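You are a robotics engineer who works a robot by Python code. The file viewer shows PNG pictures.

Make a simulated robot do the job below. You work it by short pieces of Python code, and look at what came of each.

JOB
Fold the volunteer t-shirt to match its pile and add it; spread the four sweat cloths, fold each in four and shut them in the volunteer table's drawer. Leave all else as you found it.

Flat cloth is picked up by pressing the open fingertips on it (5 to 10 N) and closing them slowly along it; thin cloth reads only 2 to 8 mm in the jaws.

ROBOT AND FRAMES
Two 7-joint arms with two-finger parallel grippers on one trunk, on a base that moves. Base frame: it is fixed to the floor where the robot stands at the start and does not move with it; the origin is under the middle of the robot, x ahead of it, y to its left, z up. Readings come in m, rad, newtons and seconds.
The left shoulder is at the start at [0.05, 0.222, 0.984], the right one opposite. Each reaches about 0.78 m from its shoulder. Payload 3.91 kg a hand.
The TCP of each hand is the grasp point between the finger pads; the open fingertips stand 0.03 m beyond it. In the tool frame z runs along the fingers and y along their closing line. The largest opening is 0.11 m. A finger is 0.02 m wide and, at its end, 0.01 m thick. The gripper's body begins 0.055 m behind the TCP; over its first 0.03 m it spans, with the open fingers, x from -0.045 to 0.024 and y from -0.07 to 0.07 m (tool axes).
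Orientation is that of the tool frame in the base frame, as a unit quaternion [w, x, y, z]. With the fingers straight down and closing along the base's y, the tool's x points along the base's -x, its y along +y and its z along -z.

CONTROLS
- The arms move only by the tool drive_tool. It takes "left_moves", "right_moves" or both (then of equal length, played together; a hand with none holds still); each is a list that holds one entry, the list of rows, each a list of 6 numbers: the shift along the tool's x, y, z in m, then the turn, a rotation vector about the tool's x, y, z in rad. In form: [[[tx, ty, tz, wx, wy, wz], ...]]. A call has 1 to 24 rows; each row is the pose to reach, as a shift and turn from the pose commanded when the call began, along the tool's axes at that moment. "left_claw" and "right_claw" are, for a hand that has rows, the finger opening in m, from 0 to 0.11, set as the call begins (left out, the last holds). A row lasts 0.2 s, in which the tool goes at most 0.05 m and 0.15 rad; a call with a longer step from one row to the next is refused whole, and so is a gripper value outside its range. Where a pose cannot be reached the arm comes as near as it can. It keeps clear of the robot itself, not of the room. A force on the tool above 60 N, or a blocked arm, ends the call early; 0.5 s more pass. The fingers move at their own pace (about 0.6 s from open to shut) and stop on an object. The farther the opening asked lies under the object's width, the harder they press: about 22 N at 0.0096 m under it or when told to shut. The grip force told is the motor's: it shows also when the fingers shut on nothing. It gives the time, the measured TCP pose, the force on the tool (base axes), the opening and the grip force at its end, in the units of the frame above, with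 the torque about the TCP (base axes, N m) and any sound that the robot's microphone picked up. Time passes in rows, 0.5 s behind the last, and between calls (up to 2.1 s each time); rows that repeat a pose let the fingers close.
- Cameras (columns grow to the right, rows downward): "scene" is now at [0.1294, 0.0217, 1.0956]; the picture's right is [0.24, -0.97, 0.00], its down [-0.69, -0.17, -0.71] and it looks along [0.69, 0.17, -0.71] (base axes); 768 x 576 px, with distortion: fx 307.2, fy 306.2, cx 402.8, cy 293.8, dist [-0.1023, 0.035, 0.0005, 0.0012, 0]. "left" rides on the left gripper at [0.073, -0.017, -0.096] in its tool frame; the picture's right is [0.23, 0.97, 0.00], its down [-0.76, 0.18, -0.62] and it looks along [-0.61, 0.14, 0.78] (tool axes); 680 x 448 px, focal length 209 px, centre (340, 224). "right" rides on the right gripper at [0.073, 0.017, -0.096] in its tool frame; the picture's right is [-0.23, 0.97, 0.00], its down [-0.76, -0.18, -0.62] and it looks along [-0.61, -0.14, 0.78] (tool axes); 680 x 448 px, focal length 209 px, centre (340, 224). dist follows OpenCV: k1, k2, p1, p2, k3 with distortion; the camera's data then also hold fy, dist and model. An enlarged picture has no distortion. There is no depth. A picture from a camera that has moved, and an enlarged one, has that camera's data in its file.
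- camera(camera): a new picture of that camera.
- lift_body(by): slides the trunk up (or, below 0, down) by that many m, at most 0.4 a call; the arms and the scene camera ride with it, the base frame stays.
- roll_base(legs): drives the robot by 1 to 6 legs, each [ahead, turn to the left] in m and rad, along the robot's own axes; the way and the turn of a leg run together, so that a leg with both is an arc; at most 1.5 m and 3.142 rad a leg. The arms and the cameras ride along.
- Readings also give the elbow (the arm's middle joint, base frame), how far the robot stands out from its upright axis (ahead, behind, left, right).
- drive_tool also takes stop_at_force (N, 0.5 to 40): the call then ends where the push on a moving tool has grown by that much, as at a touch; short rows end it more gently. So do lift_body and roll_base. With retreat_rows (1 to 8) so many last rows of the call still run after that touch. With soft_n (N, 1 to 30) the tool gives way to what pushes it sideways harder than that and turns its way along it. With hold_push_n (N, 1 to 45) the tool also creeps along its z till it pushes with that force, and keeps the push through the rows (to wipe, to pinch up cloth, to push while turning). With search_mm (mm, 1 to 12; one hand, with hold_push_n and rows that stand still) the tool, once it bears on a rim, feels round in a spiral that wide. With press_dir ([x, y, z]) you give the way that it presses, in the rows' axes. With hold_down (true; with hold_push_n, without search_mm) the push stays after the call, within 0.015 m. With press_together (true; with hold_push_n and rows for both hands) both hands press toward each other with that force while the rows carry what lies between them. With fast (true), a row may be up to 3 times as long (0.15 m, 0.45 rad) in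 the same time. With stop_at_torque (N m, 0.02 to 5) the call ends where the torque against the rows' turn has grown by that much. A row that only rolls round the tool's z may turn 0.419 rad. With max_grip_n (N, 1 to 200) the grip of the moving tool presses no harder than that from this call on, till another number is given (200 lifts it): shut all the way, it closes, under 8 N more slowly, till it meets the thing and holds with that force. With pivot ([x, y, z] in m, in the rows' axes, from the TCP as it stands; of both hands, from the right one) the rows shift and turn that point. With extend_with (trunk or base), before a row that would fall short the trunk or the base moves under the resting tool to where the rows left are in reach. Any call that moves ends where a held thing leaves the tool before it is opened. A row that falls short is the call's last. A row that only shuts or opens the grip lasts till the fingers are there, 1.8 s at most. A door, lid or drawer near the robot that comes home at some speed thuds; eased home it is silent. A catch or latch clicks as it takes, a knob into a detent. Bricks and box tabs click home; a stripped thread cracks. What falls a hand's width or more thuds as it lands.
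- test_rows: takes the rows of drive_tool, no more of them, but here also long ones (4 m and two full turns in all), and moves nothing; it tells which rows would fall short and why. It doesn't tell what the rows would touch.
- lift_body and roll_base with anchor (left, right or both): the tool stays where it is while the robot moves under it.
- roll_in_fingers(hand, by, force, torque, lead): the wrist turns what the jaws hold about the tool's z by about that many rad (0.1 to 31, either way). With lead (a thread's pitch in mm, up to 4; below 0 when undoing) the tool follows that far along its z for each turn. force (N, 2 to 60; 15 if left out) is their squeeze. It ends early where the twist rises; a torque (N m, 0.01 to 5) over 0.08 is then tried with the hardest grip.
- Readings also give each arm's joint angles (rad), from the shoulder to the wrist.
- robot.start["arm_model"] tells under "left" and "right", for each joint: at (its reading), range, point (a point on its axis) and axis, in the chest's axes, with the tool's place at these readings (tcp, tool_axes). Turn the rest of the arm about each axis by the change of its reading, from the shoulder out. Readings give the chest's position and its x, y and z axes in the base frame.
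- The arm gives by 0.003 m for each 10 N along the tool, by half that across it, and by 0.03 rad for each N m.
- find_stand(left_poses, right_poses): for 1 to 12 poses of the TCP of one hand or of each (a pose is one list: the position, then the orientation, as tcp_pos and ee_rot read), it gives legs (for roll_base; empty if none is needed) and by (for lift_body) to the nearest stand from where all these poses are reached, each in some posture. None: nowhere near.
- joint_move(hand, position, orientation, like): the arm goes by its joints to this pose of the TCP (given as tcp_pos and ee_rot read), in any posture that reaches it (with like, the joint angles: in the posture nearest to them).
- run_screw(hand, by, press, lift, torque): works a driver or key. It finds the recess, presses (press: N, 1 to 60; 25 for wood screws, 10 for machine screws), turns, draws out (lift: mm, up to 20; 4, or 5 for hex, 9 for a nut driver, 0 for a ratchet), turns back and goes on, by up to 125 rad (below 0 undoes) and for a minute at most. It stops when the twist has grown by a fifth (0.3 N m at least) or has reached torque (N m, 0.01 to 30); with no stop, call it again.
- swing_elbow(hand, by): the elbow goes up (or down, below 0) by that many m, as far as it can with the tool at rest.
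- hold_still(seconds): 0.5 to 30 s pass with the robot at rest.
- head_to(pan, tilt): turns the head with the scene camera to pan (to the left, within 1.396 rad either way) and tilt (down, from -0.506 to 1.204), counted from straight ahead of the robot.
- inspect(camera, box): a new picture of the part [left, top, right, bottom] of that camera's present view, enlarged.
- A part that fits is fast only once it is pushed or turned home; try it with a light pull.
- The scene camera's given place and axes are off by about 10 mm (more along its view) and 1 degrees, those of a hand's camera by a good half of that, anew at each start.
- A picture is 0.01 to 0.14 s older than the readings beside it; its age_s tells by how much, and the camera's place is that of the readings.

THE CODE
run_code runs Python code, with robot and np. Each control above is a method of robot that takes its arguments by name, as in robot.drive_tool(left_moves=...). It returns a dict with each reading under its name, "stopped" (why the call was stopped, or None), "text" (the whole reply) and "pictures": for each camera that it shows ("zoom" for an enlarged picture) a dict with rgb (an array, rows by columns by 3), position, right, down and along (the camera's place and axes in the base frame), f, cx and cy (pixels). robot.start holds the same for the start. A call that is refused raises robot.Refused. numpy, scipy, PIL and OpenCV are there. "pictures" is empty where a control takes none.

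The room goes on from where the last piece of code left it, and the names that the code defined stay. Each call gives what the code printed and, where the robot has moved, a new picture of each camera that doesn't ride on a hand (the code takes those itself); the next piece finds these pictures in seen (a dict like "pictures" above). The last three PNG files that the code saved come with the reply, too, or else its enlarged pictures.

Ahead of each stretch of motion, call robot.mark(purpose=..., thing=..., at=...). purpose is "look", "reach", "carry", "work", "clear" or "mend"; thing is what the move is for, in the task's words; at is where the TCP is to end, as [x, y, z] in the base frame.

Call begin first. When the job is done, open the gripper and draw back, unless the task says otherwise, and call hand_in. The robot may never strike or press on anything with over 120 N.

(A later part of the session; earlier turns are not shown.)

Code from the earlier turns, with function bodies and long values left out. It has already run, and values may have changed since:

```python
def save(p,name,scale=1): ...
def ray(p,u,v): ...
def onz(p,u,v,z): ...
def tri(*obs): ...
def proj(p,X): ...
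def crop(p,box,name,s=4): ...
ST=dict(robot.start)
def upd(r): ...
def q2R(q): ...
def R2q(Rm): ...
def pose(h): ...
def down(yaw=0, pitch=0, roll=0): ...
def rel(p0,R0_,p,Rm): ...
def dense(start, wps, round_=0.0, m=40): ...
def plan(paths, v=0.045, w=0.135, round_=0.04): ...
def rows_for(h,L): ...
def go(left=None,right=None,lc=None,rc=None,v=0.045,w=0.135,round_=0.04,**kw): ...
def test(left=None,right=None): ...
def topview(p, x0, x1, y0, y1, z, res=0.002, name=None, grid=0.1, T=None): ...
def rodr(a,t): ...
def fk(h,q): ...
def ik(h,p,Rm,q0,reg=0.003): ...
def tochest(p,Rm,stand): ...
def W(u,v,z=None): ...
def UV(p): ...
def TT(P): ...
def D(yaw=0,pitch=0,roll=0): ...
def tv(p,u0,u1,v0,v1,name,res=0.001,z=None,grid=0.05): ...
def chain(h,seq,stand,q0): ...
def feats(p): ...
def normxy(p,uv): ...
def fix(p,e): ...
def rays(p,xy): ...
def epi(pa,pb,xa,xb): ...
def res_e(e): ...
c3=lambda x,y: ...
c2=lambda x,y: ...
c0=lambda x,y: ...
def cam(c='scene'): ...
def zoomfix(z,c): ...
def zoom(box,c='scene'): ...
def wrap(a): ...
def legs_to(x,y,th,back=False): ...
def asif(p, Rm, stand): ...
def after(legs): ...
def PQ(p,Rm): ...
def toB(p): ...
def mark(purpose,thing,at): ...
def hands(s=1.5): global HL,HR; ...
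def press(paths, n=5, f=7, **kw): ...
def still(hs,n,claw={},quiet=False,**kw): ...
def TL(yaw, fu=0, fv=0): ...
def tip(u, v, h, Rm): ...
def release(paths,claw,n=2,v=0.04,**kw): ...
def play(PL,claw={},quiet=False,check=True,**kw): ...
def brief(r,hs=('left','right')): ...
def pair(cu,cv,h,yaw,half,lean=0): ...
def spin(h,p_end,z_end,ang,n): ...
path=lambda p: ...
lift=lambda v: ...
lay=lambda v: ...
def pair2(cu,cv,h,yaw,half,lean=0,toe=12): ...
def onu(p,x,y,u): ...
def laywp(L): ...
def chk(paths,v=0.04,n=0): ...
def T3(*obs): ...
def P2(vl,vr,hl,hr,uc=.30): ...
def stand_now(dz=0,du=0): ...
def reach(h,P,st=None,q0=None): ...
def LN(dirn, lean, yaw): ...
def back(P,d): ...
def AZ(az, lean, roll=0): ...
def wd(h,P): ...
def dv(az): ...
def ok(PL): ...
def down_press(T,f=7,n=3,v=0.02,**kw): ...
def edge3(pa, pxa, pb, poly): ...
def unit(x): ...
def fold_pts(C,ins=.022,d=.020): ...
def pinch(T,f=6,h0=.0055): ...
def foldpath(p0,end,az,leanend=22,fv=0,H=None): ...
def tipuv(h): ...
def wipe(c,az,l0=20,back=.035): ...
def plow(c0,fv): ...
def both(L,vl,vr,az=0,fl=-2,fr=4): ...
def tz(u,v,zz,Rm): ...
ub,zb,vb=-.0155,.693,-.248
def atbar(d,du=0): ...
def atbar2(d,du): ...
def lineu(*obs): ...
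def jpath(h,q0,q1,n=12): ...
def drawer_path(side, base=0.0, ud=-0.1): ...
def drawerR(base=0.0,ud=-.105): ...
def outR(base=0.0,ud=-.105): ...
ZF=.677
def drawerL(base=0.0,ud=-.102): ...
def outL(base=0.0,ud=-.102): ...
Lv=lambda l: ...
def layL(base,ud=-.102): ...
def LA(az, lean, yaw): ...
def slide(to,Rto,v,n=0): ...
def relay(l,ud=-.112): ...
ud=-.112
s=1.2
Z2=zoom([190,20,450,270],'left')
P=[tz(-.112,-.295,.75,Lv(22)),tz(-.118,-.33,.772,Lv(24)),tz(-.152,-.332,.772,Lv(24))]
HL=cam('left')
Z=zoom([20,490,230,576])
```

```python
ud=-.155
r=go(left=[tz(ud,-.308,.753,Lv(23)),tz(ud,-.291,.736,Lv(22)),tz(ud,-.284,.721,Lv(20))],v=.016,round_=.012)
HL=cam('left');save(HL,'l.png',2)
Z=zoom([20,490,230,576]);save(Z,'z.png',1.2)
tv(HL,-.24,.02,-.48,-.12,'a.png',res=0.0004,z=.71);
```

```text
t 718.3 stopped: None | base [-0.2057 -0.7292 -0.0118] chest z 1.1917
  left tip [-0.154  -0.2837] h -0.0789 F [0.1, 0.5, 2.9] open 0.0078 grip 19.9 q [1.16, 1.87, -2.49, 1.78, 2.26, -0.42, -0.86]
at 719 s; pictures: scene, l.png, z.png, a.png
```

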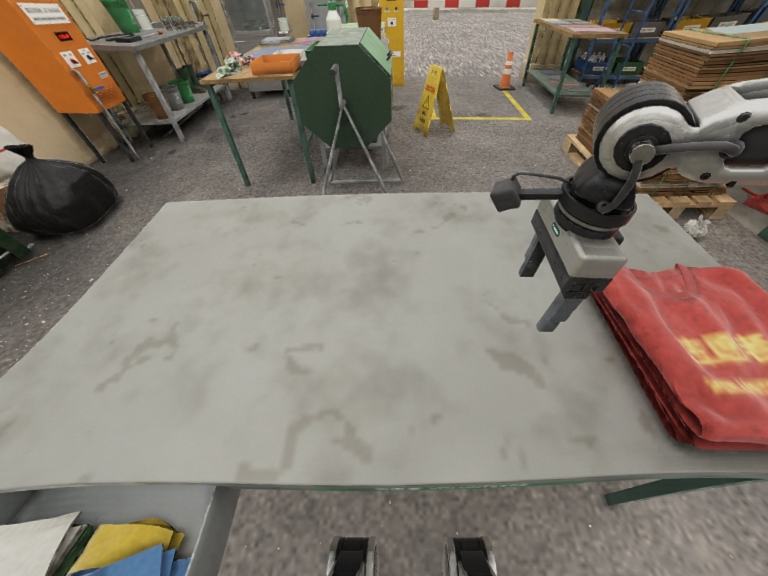

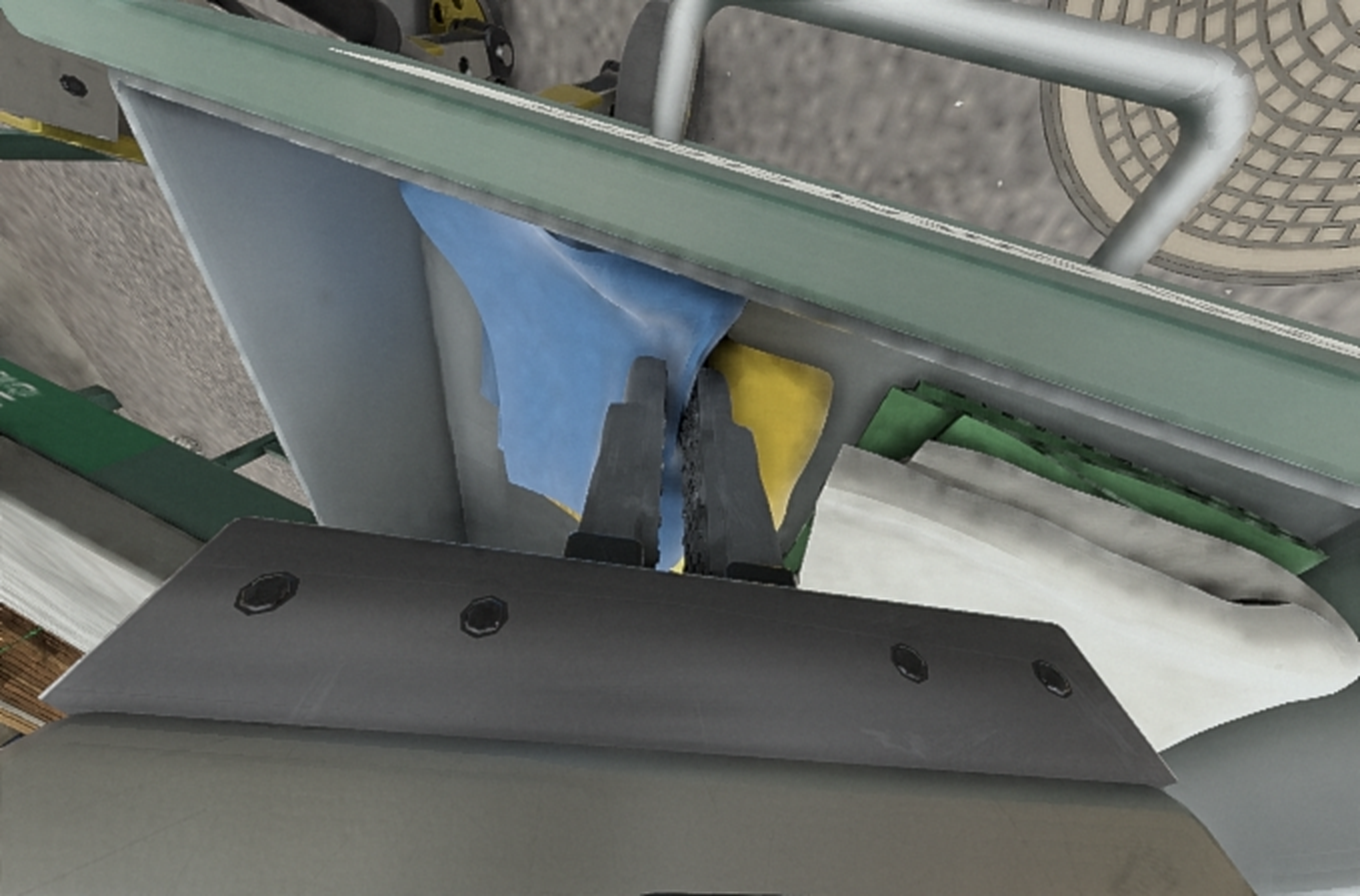

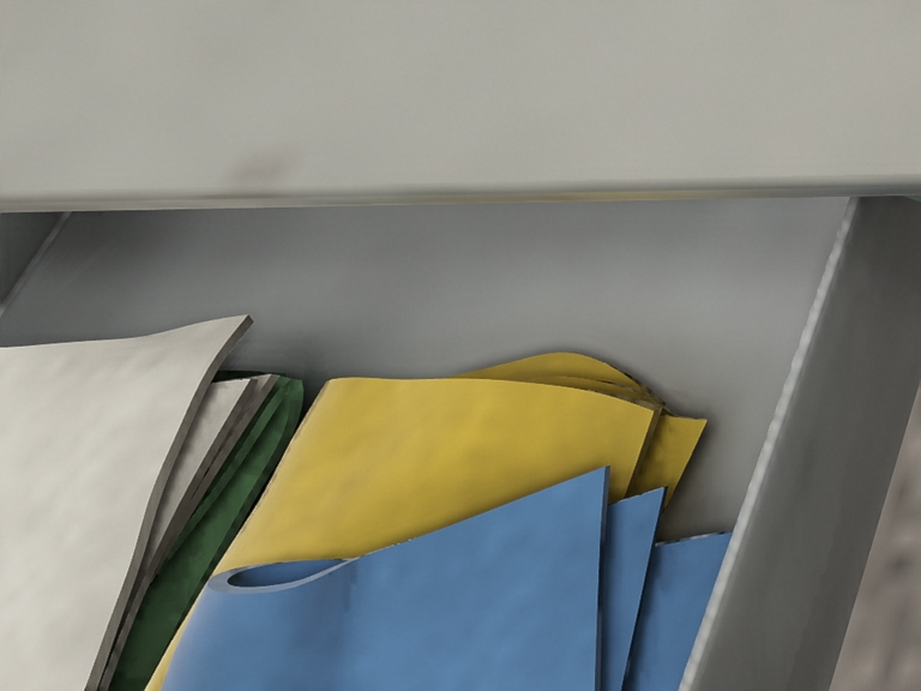

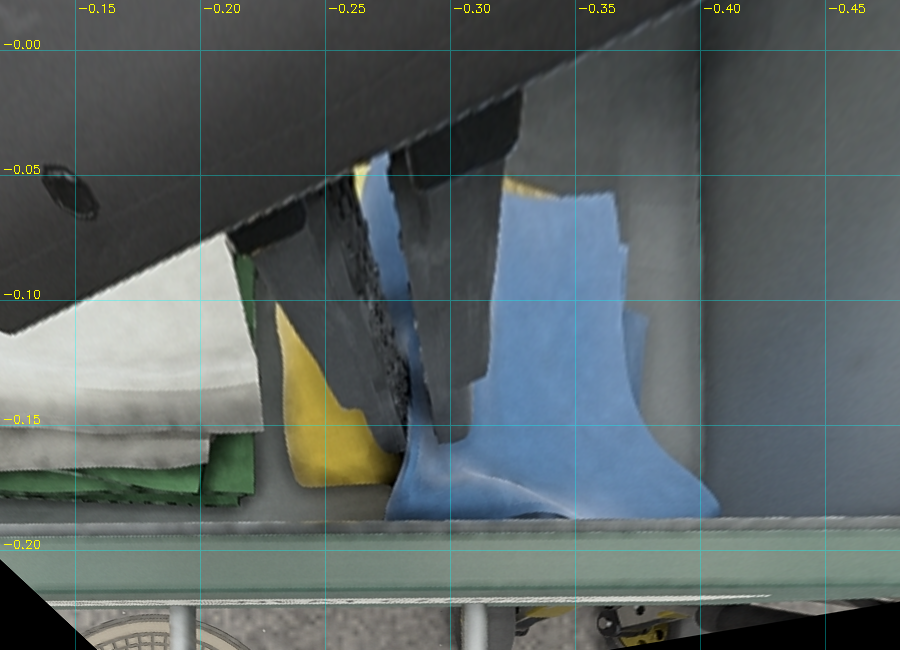

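```python
def LY(yaw,l):
    return TL(yaw,-l*np.sin(np.radians(-yaw)),-l*np.cos(np.radians(yaw)))
P=[tz(-.147,-.292,.720,LY(-20,20))]
print(chk({'left':P},v=.02))
r=go(left=P,v=.012,w=.09)
HL=cam('left');save(HL,'l.png',2)
Z=zoom([20,490,230,576]);save(Z,'z.png',1.2)
tv(HL,-.24,.02,-.48,-.12,'a.png',res=0.0004,z=.71);
```

```text
ok 3
t 719.8 stopped: None | base [-0.2058 -0.7292 -0.0118] chest z 1.1905
  left tip [-0.1468 -0.292 ] h -0.0803 F [-2.0, 0.6, 3.2] open 0.0078 grip 19.7 q [0.86, 1.76, -2.2, 1.81, 2.09, -0.43, -0.91]
at 720 s; pictures: scene, l.png, z.png, a.png
```

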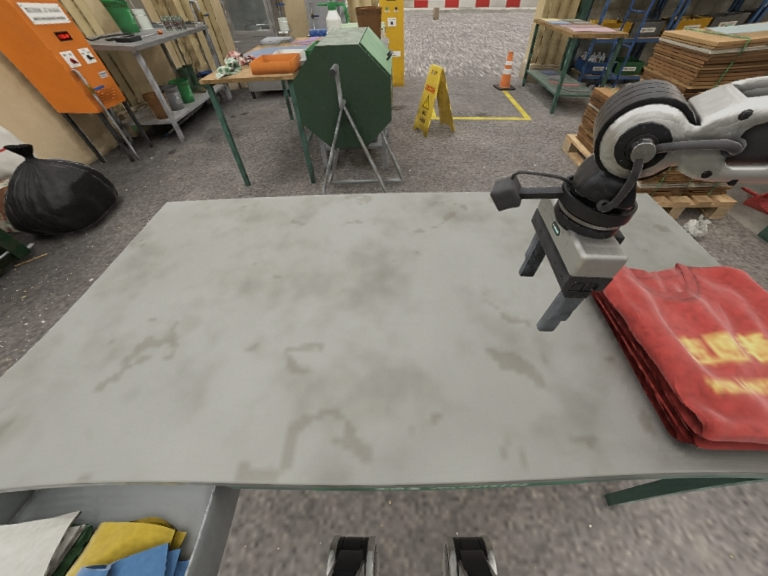

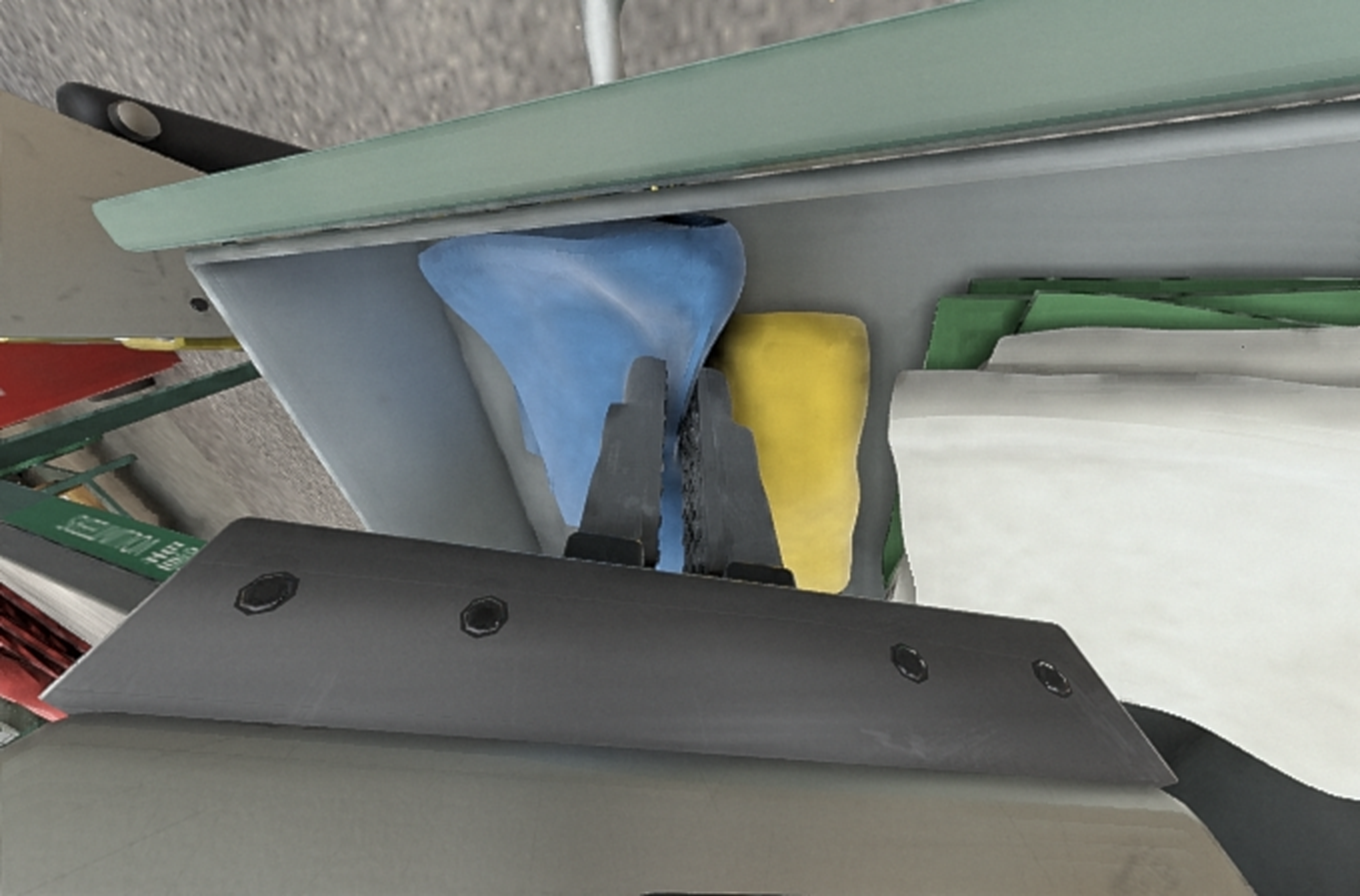

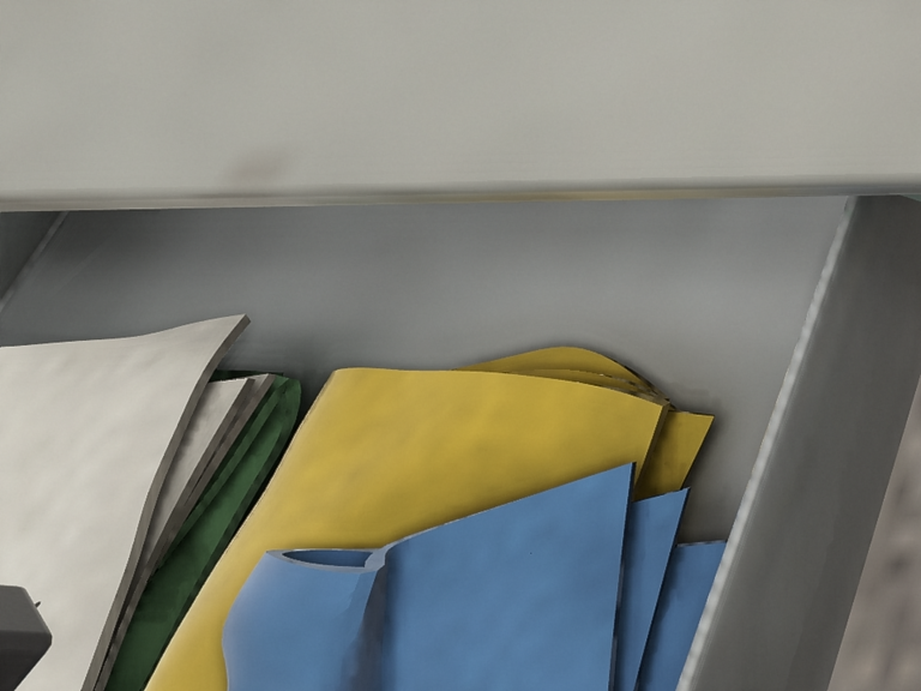

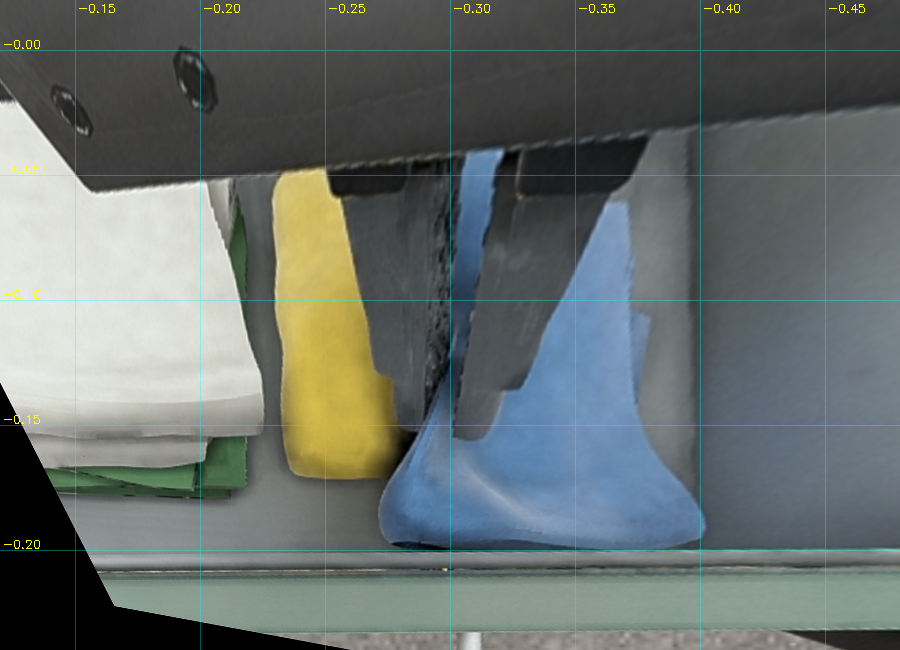

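```python
r=go(left=[tz(-.147,-.304,.719,LY(-17,20))],v=.008,w=.09)
Z=zoom([20,490,230,576]);save(Z,'z0.png',1.0)
O=[tz(-.143,-.298,.742,LY(-14,16)),tz(-.135,-.285,.78,LY(-7,8)),tz(-.115,-.27,.825,Lv(3))]
mark('clear','blue sweat cloth',O[-1][0])
r=release({'left':O},0.032,n=1,v=0.025)
HL=cam('left');save(HL,'l.png',2)
Z=zoom([20,490,230,576]);save(Z,'z.png',1.2)
tv(HL,-.24,.02,-.48,-.04,'a.png',res=0.0005,z=.71);
```

```text
t 720.7 stopped: None | base [-0.2057 -0.7292 -0.0118] chest z 1.1905
  left tip [-0.1475 -0.3041] h -0.0802 F [-0.8, 1.8, 0.5] open 0.0078 grip 19.5 q [0.83, 1.76, -2.2, 1.85, 2.06, -0.38, -0.82]
t 722.8 stopped: None | base [-0.2058 -0.7292 -0.0118] chest z 1.1905
  left tip [-0.1154 -0.2701] h 0.0250 F [0.7, -0.2, 1.5] open 0.032 grip 0.0 q [0.64, 2.15, -1.8, 2.24, 1.35, -0.46, 0.14]
at 723 s; pictures: scene, l.png, z.png, a.png
```

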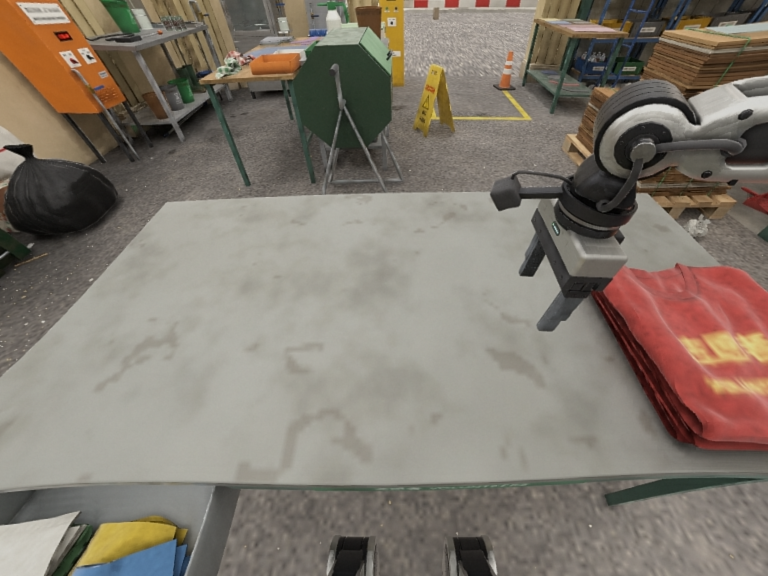

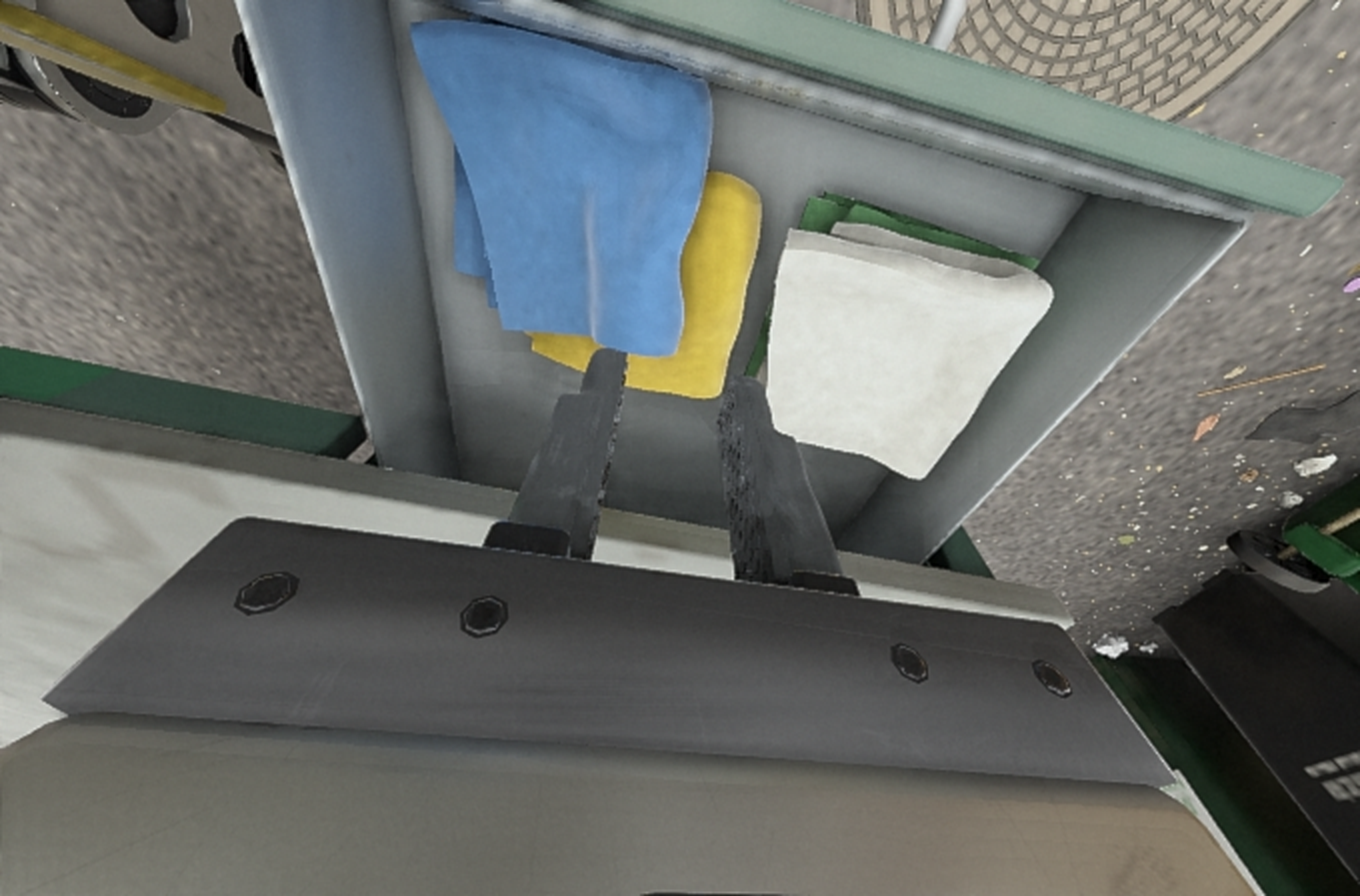

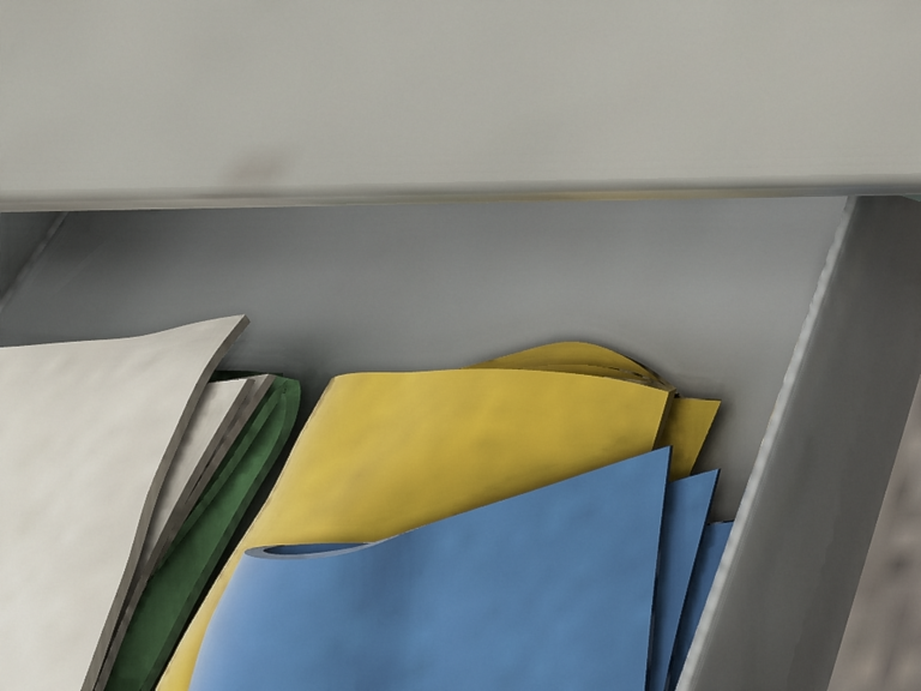

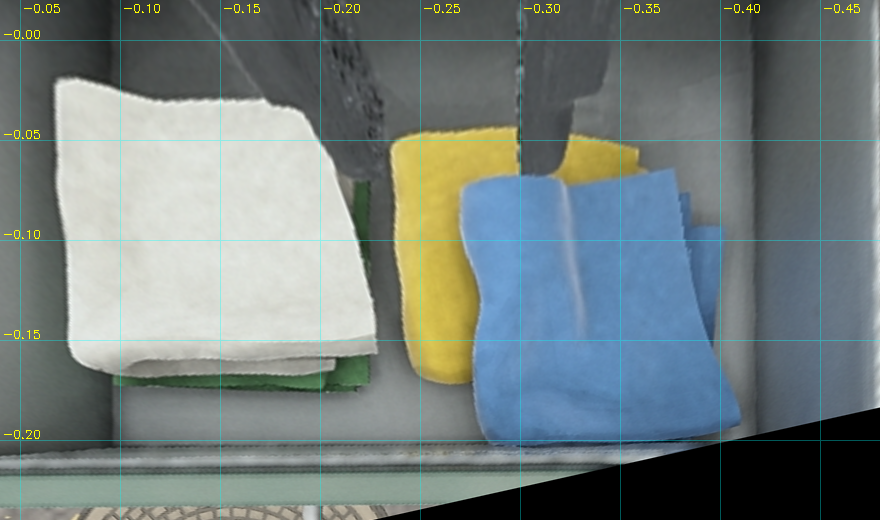

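```python
s=1.2
print('top far corner',T3((Z,670/s,447/s),(HL,503/2,329/2)))
print('2nd far corner',T3((Z,719/s,470/s),(HL,489/2,306/2)))
print('loop far end',T3((Z,246/s,551/s),(HL,672/2,353/2)))
print('crease far end',T3((Z,385/s,541/s),(HL,597/2,340/2)))
print('yellow top corner',T3((Z,672/s,391/s),(HL,532/2,349/2)))
print('yellow fold end',T3((Z,335/s,375/s),(HL,718/2,396/2)))
for z in (.68,.685): print('bottom corner',UV(onz(HL,456/2,273/2,z)).round(3),'wall foot',UV(onz(HL,432/2,270/2,ZF)).round(3))
Z2=zoom([190,0,410,210],'left');save(Z2,'z2.png',1.8)
```

```text
top far corner (array([-0.0625, -0.3762, -0.0908]), array([0.0007, 0.0007]))
2nd far corner (array([-0.069 , -0.389 , -0.1031]), array([0.0012, 0.0012]))
loop far end (array([-0.0858, -0.2726, -0.0631]), array([0.0007, 0.0007]))
crease far end (array([-0.0837, -0.3145, -0.0631]), array([0.0002, 0.0002]))
yellow top corner (array([-0.0471, -0.3621, -0.1022]), array([0.0006, 0.0006]))
yellow fold end (array([-0.0403, -0.232 , -0.1087]), array([0.0001, 0.0001]))
bottom corner [-0.079 -0.416] wall foot [-0.076 -0.433]
bottom corner [-0.081 -0.414] wall foot [-0.076 -0.433]
at 723 s; pictures: z2.png
```

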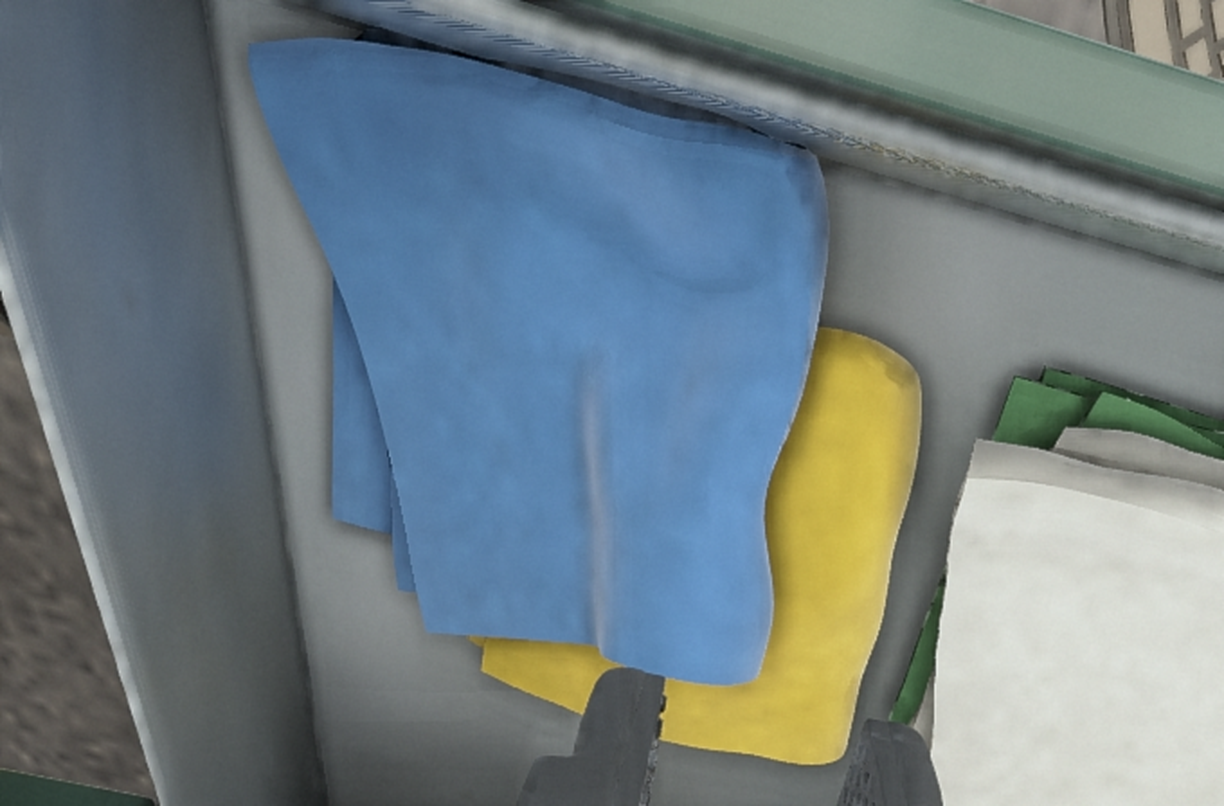

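```python
u1=-.099
P=[tz(-.103,-.272,.765,Lv(5)),tz(u1,-.28,.738,Lv(6)),tz(u1,-.291,.720,Lv(6)),tz(u1-.003,-.318,.715,Lv(6)),tz(u1-.004,-.32,.745,Lv(6)),tz(-.115,-.285,.825,Lv(5))]
print(chk({'left':P},v=.016))
mark('work','blue sweat cloth',P[3][0])
r=go(left=P,lc=0.0,v=.014,round_=.005)
HL=cam('left');save(HL,'l.png',2)
Z=zoom([20,490,230,576]);save(Z,'z.png',1.2)
tv(HL,-.24,.02,-.48,-.04,'a.png',res=0.0005,z=.71);
```

```text
ok 16
t 727.0 stopped: None | base [-0.2058 -0.7292 -0.0118] chest z 1.1902
  left tip [-0.1149 -0.2852] h 0.0249 F [-0.2, 0.5, 1.5] open 0.0 grip 17.1 q [0.6, 2.13, -1.78, 2.26, 1.38, -0.44, 0.15]
at 727 s; pictures: scene, l.png, z.png, a.png
```

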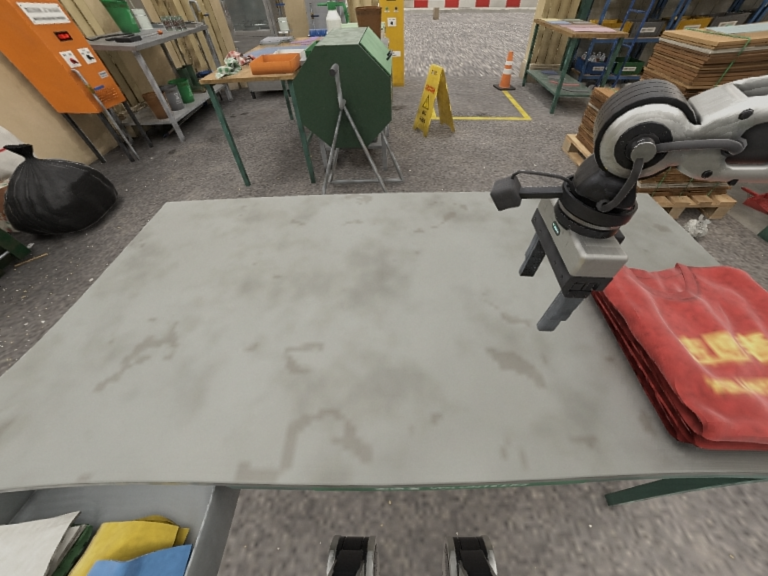

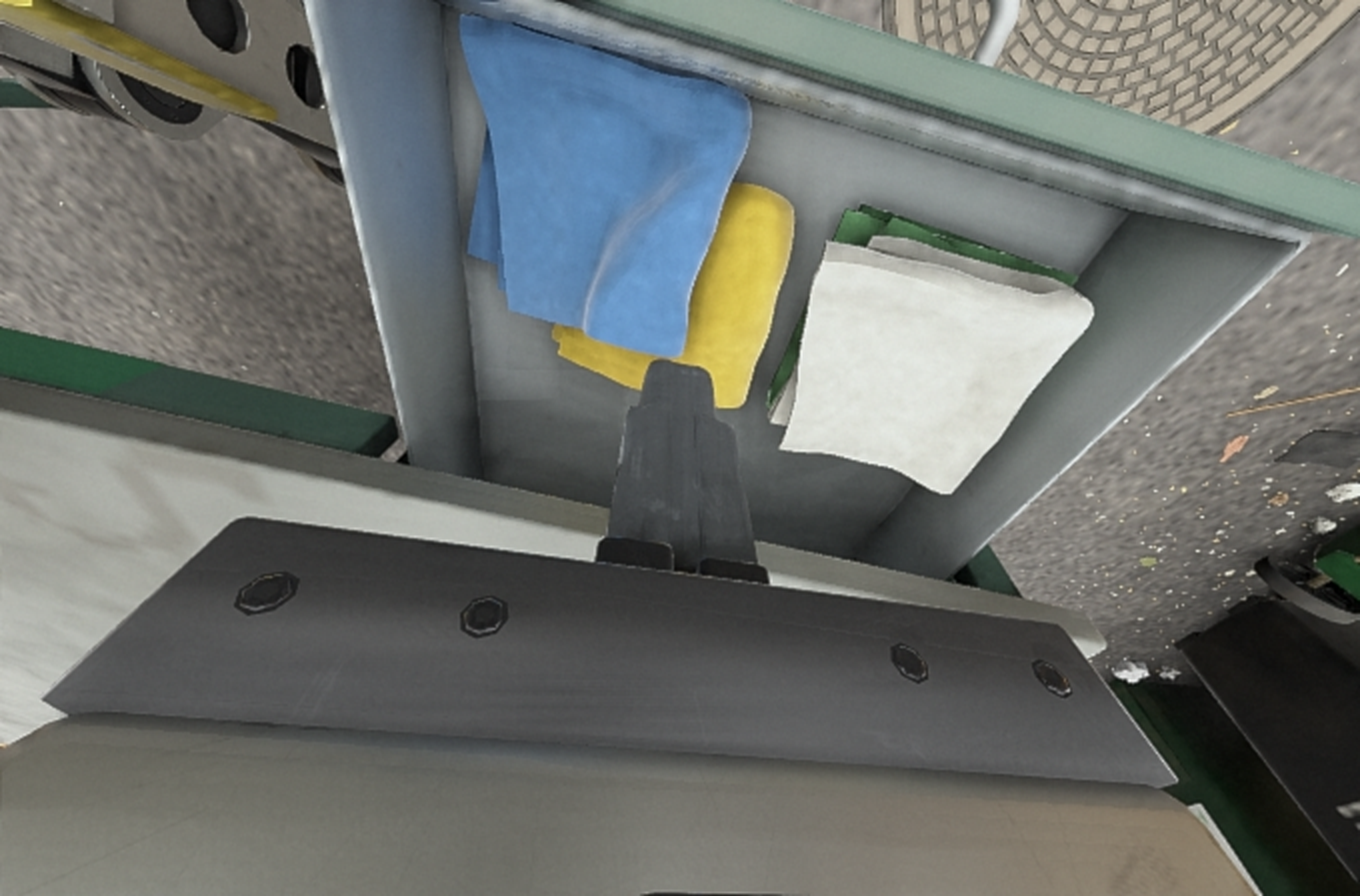

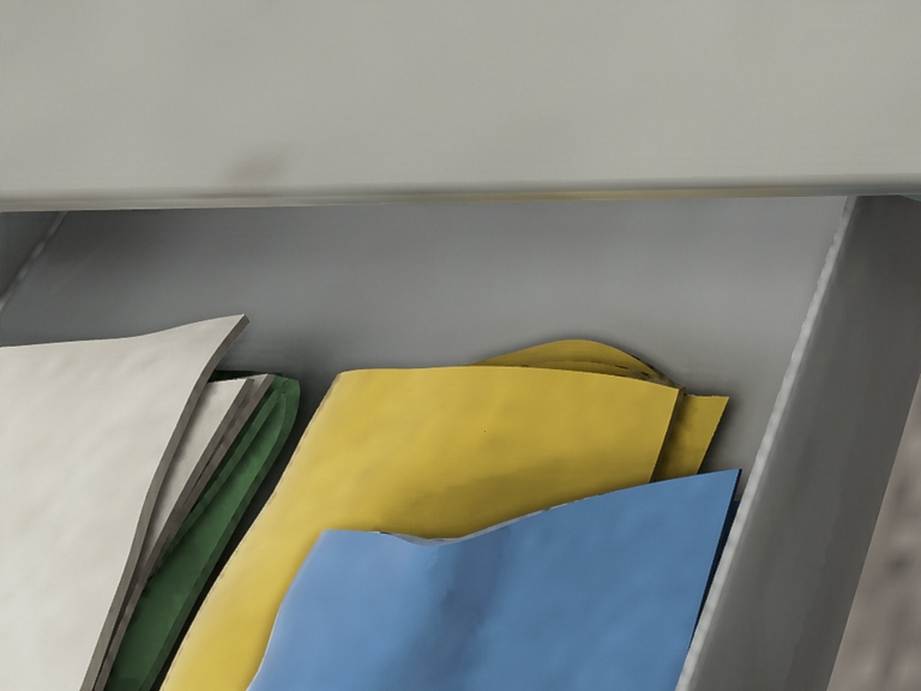

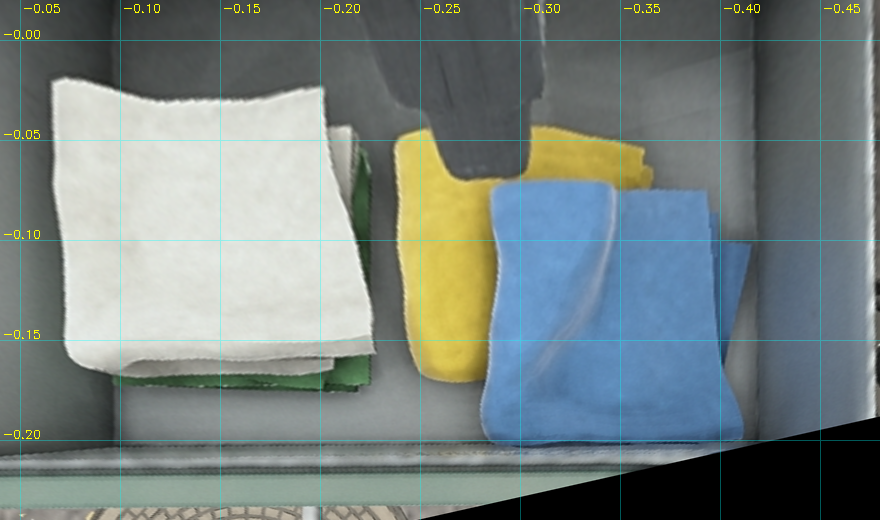

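```python
s=1.2
print('top far corner',T3((Z,739/s,470/s),(HL,508/2,310/2)))
print('fold far end',T3((Z,324/s,531/s),(HL,681/2,355/2)))
print('ridge far end',T3((Z,445/s,542/s),(HL,587/2,333/2)))
for z in (.68,.69): print('bottom corner',UV(onz(HL,469/2,256/2,z)).round(3))
for z in (.695,.705): print('2nd corner',UV(onz(HL,499/2,290/2,z)).round(3))
Z2=zoom([210,0,430,210],'left');save(Z2,'z2.png',1.8)
Z3=zoom([70,520,215,576]);save(Z3,'z3.png',1.3)
```

```text
top far corner (array([-0.0688, -0.3971, -0.1008]), array([0.0007, 0.0007]))
fold far end (array([-0.0816, -0.2853, -0.0738]), array([0.0003, 0.0003]))
ridge far end (array([-0.0854, -0.3372, -0.0599]), array([0.0018, 0.0018]))
bottom corner [-0.09  -0.429]
bottom corner [-0.093 -0.424]
2nd corner [-0.079 -0.404]
2nd corner [-0.083 -0.4  ]
at 727 s; pictures: z2.png, z3.png
```

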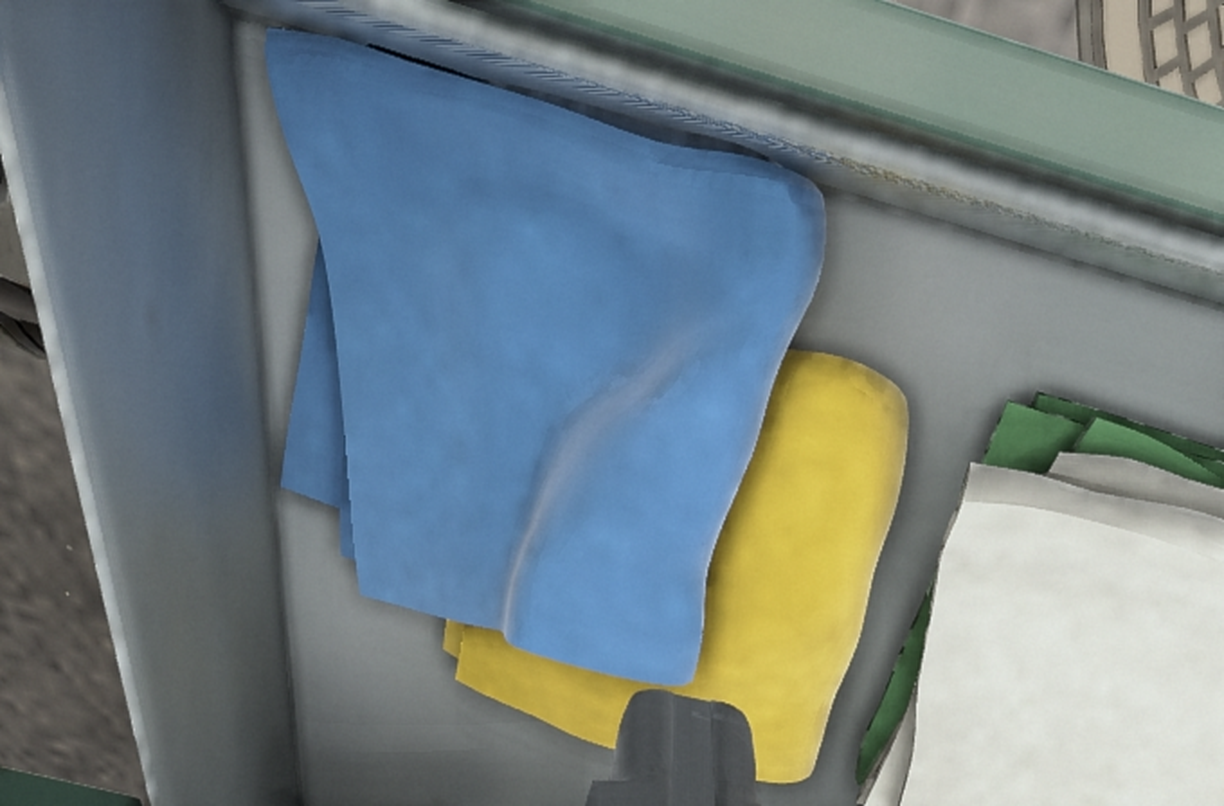

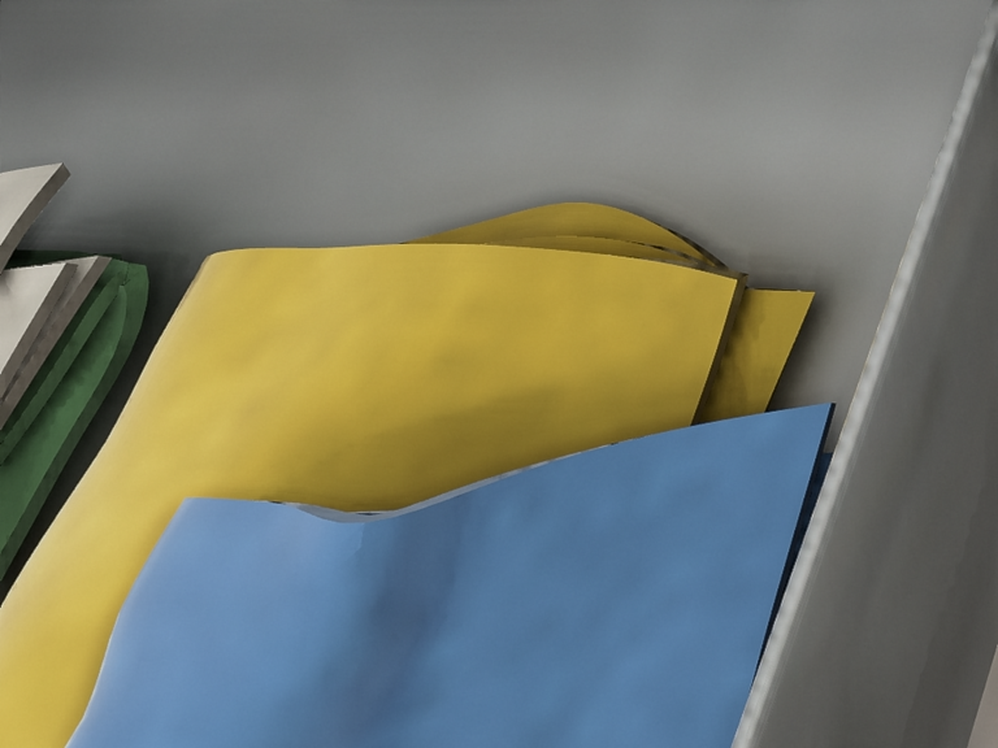

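```python
print(ub,vb,zb)
pat=[tz(-.103,-.33,.765,Lv(8)),tz(-.10,-.338,.714,Lv(8)),tz(-.104,-.334,.76,Lv(8)),tz(-.125,-.29,.825,Lv(5))]
for yaw,l,fv in [(0,45,0),(-30,45,0),(-60,45,0),(-90,45,0),(-90,54,0),(0,40,-15),(-45,42,-15)]:
    Rp=TL(yaw,l,fv)
    P=[tz(-.225,-.255,.83,TL(yaw*.6,l*.55,fv)),tz(-.262,-.248,.775,TL(yaw,l,fv)),tz(-.25,-.248,.728,Rp),tz(-.232,-.248,.728,Rp),tz(-.12,-.248,.728,Rp),tz(.003,-.248,.728,Rp),tz(-.08,-.248,.76,Rp)]
    q=np.array(ST['left_joint angles']);qs=[]
    for X in pat[-1:]+P:
        o=reach('left',X,q0=q);q=o[0];qs.append((np.round(q,1).tolist(),round(o[1],3)))
    print(yaw,l,fv,chk({'left':pat[-1:]+P})[:160]);print('   ',qs[3],qs[-2])
```

```text
-0.0155 -0.248 0.693
0 45 0 ok 16
    ([1.5, 2.5, -2.5, 1.5, -0.5, 0.7, 1.2], np.float64(0.07)) ([2.0, 2.5, -2.5, 1.8, -1.4, 0.5, 2.2], np.float64(0.032))
-30 45 0 ok 17
    ([1.5, 2.5, -2.5, 1.5, -0.5, 0.7, 0.7], np.float64(0.07)) ([2.0, 2.5, -2.5, 1.8, -1.4, 0.5, 1.7], np.float64(0.032))
-60 45 0 ok 20
    ([1.5, 2.5, -2.5, 1.5, -0.5, 0.7, 0.2], np.float64(0.07)) ([2.0, 2.5, -2.5, 1.8, -1.4, 0.5, 1.1], np.float64(0.032))
-90 45 0 ok 23
    ([1.5, 2.5, -2.5, 1.5, -0.5, 0.7, -0.4], np.float64(0.07)) ([2.0, 2.5, -2.5, 1.8, -1.4, 0.5, 0.6], np.float64(0.032))
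-90 54 0 ok 23
    ([2.4, 2.5, -2.5, 0.1, -0.7, 1.8, -0.9], np.float64(0.054)) ([2.0, 2.5, -2.5, 1.7, -1.1, 0.5, 0.2], np.float64(0.044))
0 40 -15 ok 15
    ([-0.2, 1.2, -2.3, 1.3, 1.5, 1.6, 0.1], np.float64(0.0)) ([0.3, 1.6, -1.9, 1.6, 1.2, 0.7, 0.4], np.float64(0.0))
-45 42 -15 ok 18
    ([-0.2, 1.2, -2.3, 1.2, 1.6, 1.6, -0.6], np.float64(0.0)) ([0.3, 1.6, -1.9, 1.6, 1.2, 0.7, -0.5], np.float64(0.0))
at 727 s; pictures: scene
```

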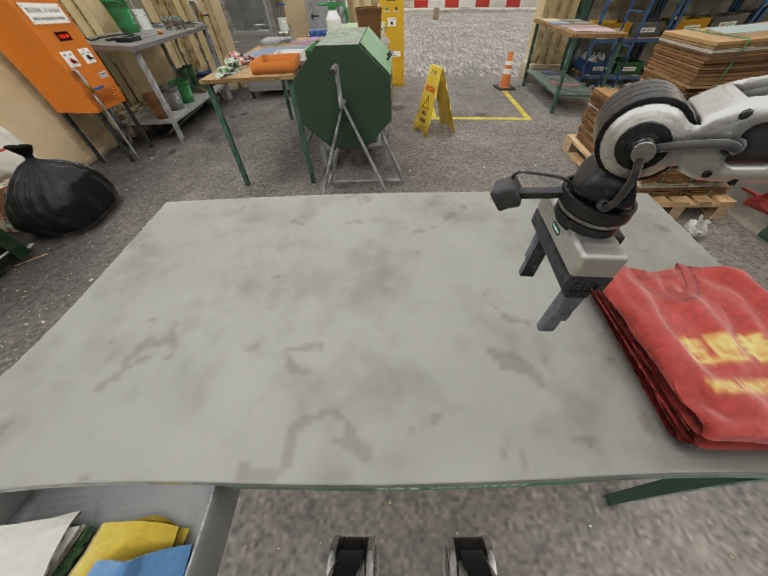

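```python
def shutpath(l0,l1,fv):
    R0_=TL(0,l0,fv);R1_=TL(0,l1,fv)
    app=[tz(-.225,-.258,.825,TL(0,l0*.7,fv)),tz(-.252,-.25,.785,R0_),tz(-.243,-.248,.731,R0_)]
    push=[tz(-.225,-.248,.731,R0_),tz(-.02,-.248,.729,R1_)]
    end=[tz(.002,-.248,.729,R1_)]
    back=[tz(-.06,-.25,.755,R1_),tz(-.11,-.26,.84,TL(0,l1*.5,fv))]
    return app,push,end,back
for l0,l1,fv in [(22,44,0),(22,44,-10),(30,44,-10),(25,44,-18)]:
    app,push,end,back=shutpath(l0,l1,fv)
    A=pat[-1:]+app+push+end+back
    PL=plan({'left':A},v=.015,w=.05,round_=.005)['left']
    q=np.array(ST['left_joint angles']);Q=[q];E=[]
    for X in PL:
        o=reach('left',X,q0=q);q=o[0];Q.append(q);E.append(o[1])
    Q=np.array(Q)
    print(l0,l1,fv,chk({'left':A})[:100],'max err',round(max(E),3),'max step',np.abs(np.diff(Q,axis=0)).max().round(2),'min',Q.min(0).round(1),'max',Q.max(0).round(1))
```

```text
22 44 0 ok 16 max err 0.0 max step 0.32 min [ 0.3  1.6 -2.5  1.8  1.  -0.4 -0.3] max [ 0.8  2.3 -1.8  2.3  1.8  1.   0.2]
22 44 -10 ok 16 max err 0.019 max step 0.27 min [ 0.6  2.1 -2.5  1.7  1.3 -0.7 -1.8] max [ 2.1  2.5 -1.8  2.3  2.6 -0.2  0.1]
30 44 -10 ok 16 max err 0.032 max step 0.32 min [ 0.6  2.1 -2.5  1.6  1.3 -0.7 -2. ] max [ 2.1  2.5 -1.8  2.3  2.8 -0.2  0.1]
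25 44 -18 ok 16 max err 0.017 max step 0.3 min [ 0.6  2.1 -2.5  1.5  1.3 -0.9 -1.8] max [ 2.1  2.5 -1.8  2.3  2.6 -0.3  0.1]
at 727 s; pictures: scene
```

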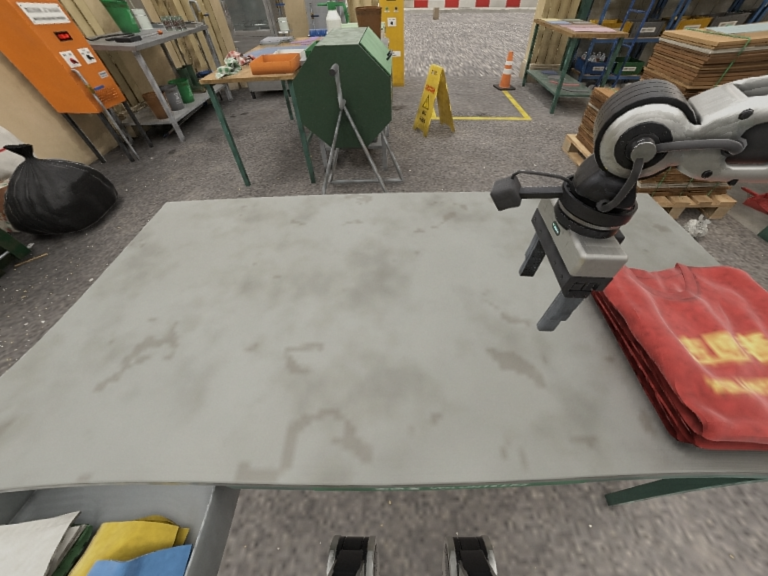

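```python
pat=[tz(-.103,-.331,.762,Lv(7)),tz(-.10,-.338,.714,Lv(7)),tz(-.103,-.336,.755,Lv(7)),tz(-.135,-.28,.83,Lv(2))]
mark('work','blue sweat cloth',pat[1][0])
r=go(left=pat[:2],v=.018,round_=.008)
mark('reach',"volunteer table's drawer",tz(-.232,-.248,.731,TL(0,22,0))[0])
r=go(left=pat[2:],v=.03,round_=.015)
HL=cam('left');save(HL,'l.png',2)
Z=zoom([20,490,230,576]);save(Z,'z.png',1.2)
tv(HL,-.26,.02,-.48,-.04,'a.png',res=0.0005,z=.71);
```

```text
t 728.9 stopped: None | base [-0.2058 -0.7292 -0.0118] chest z 1.1903
  left tip [-0.1001 -0.3388] h -0.0860 F [-2.8, 0.6, 3.6] open 0.0 grip 17.8 q [0.78, 1.68, -2.11, 2.09, 0.69, -0.4, 0.91]
t 730.8 stopped: None | base [-0.2058 -0.7292 -0.0118] chest z 1.1892
  left tip [-0.1355 -0.2789] h 0.0301 F [-1.1, 0.6, 1.2] open 0.0 grip 17.0 q [0.56, 2.19, -1.82, 2.3, 1.22, -0.37, 0.25]
at 731 s; pictures: scene, l.png, z.png, a.png
```

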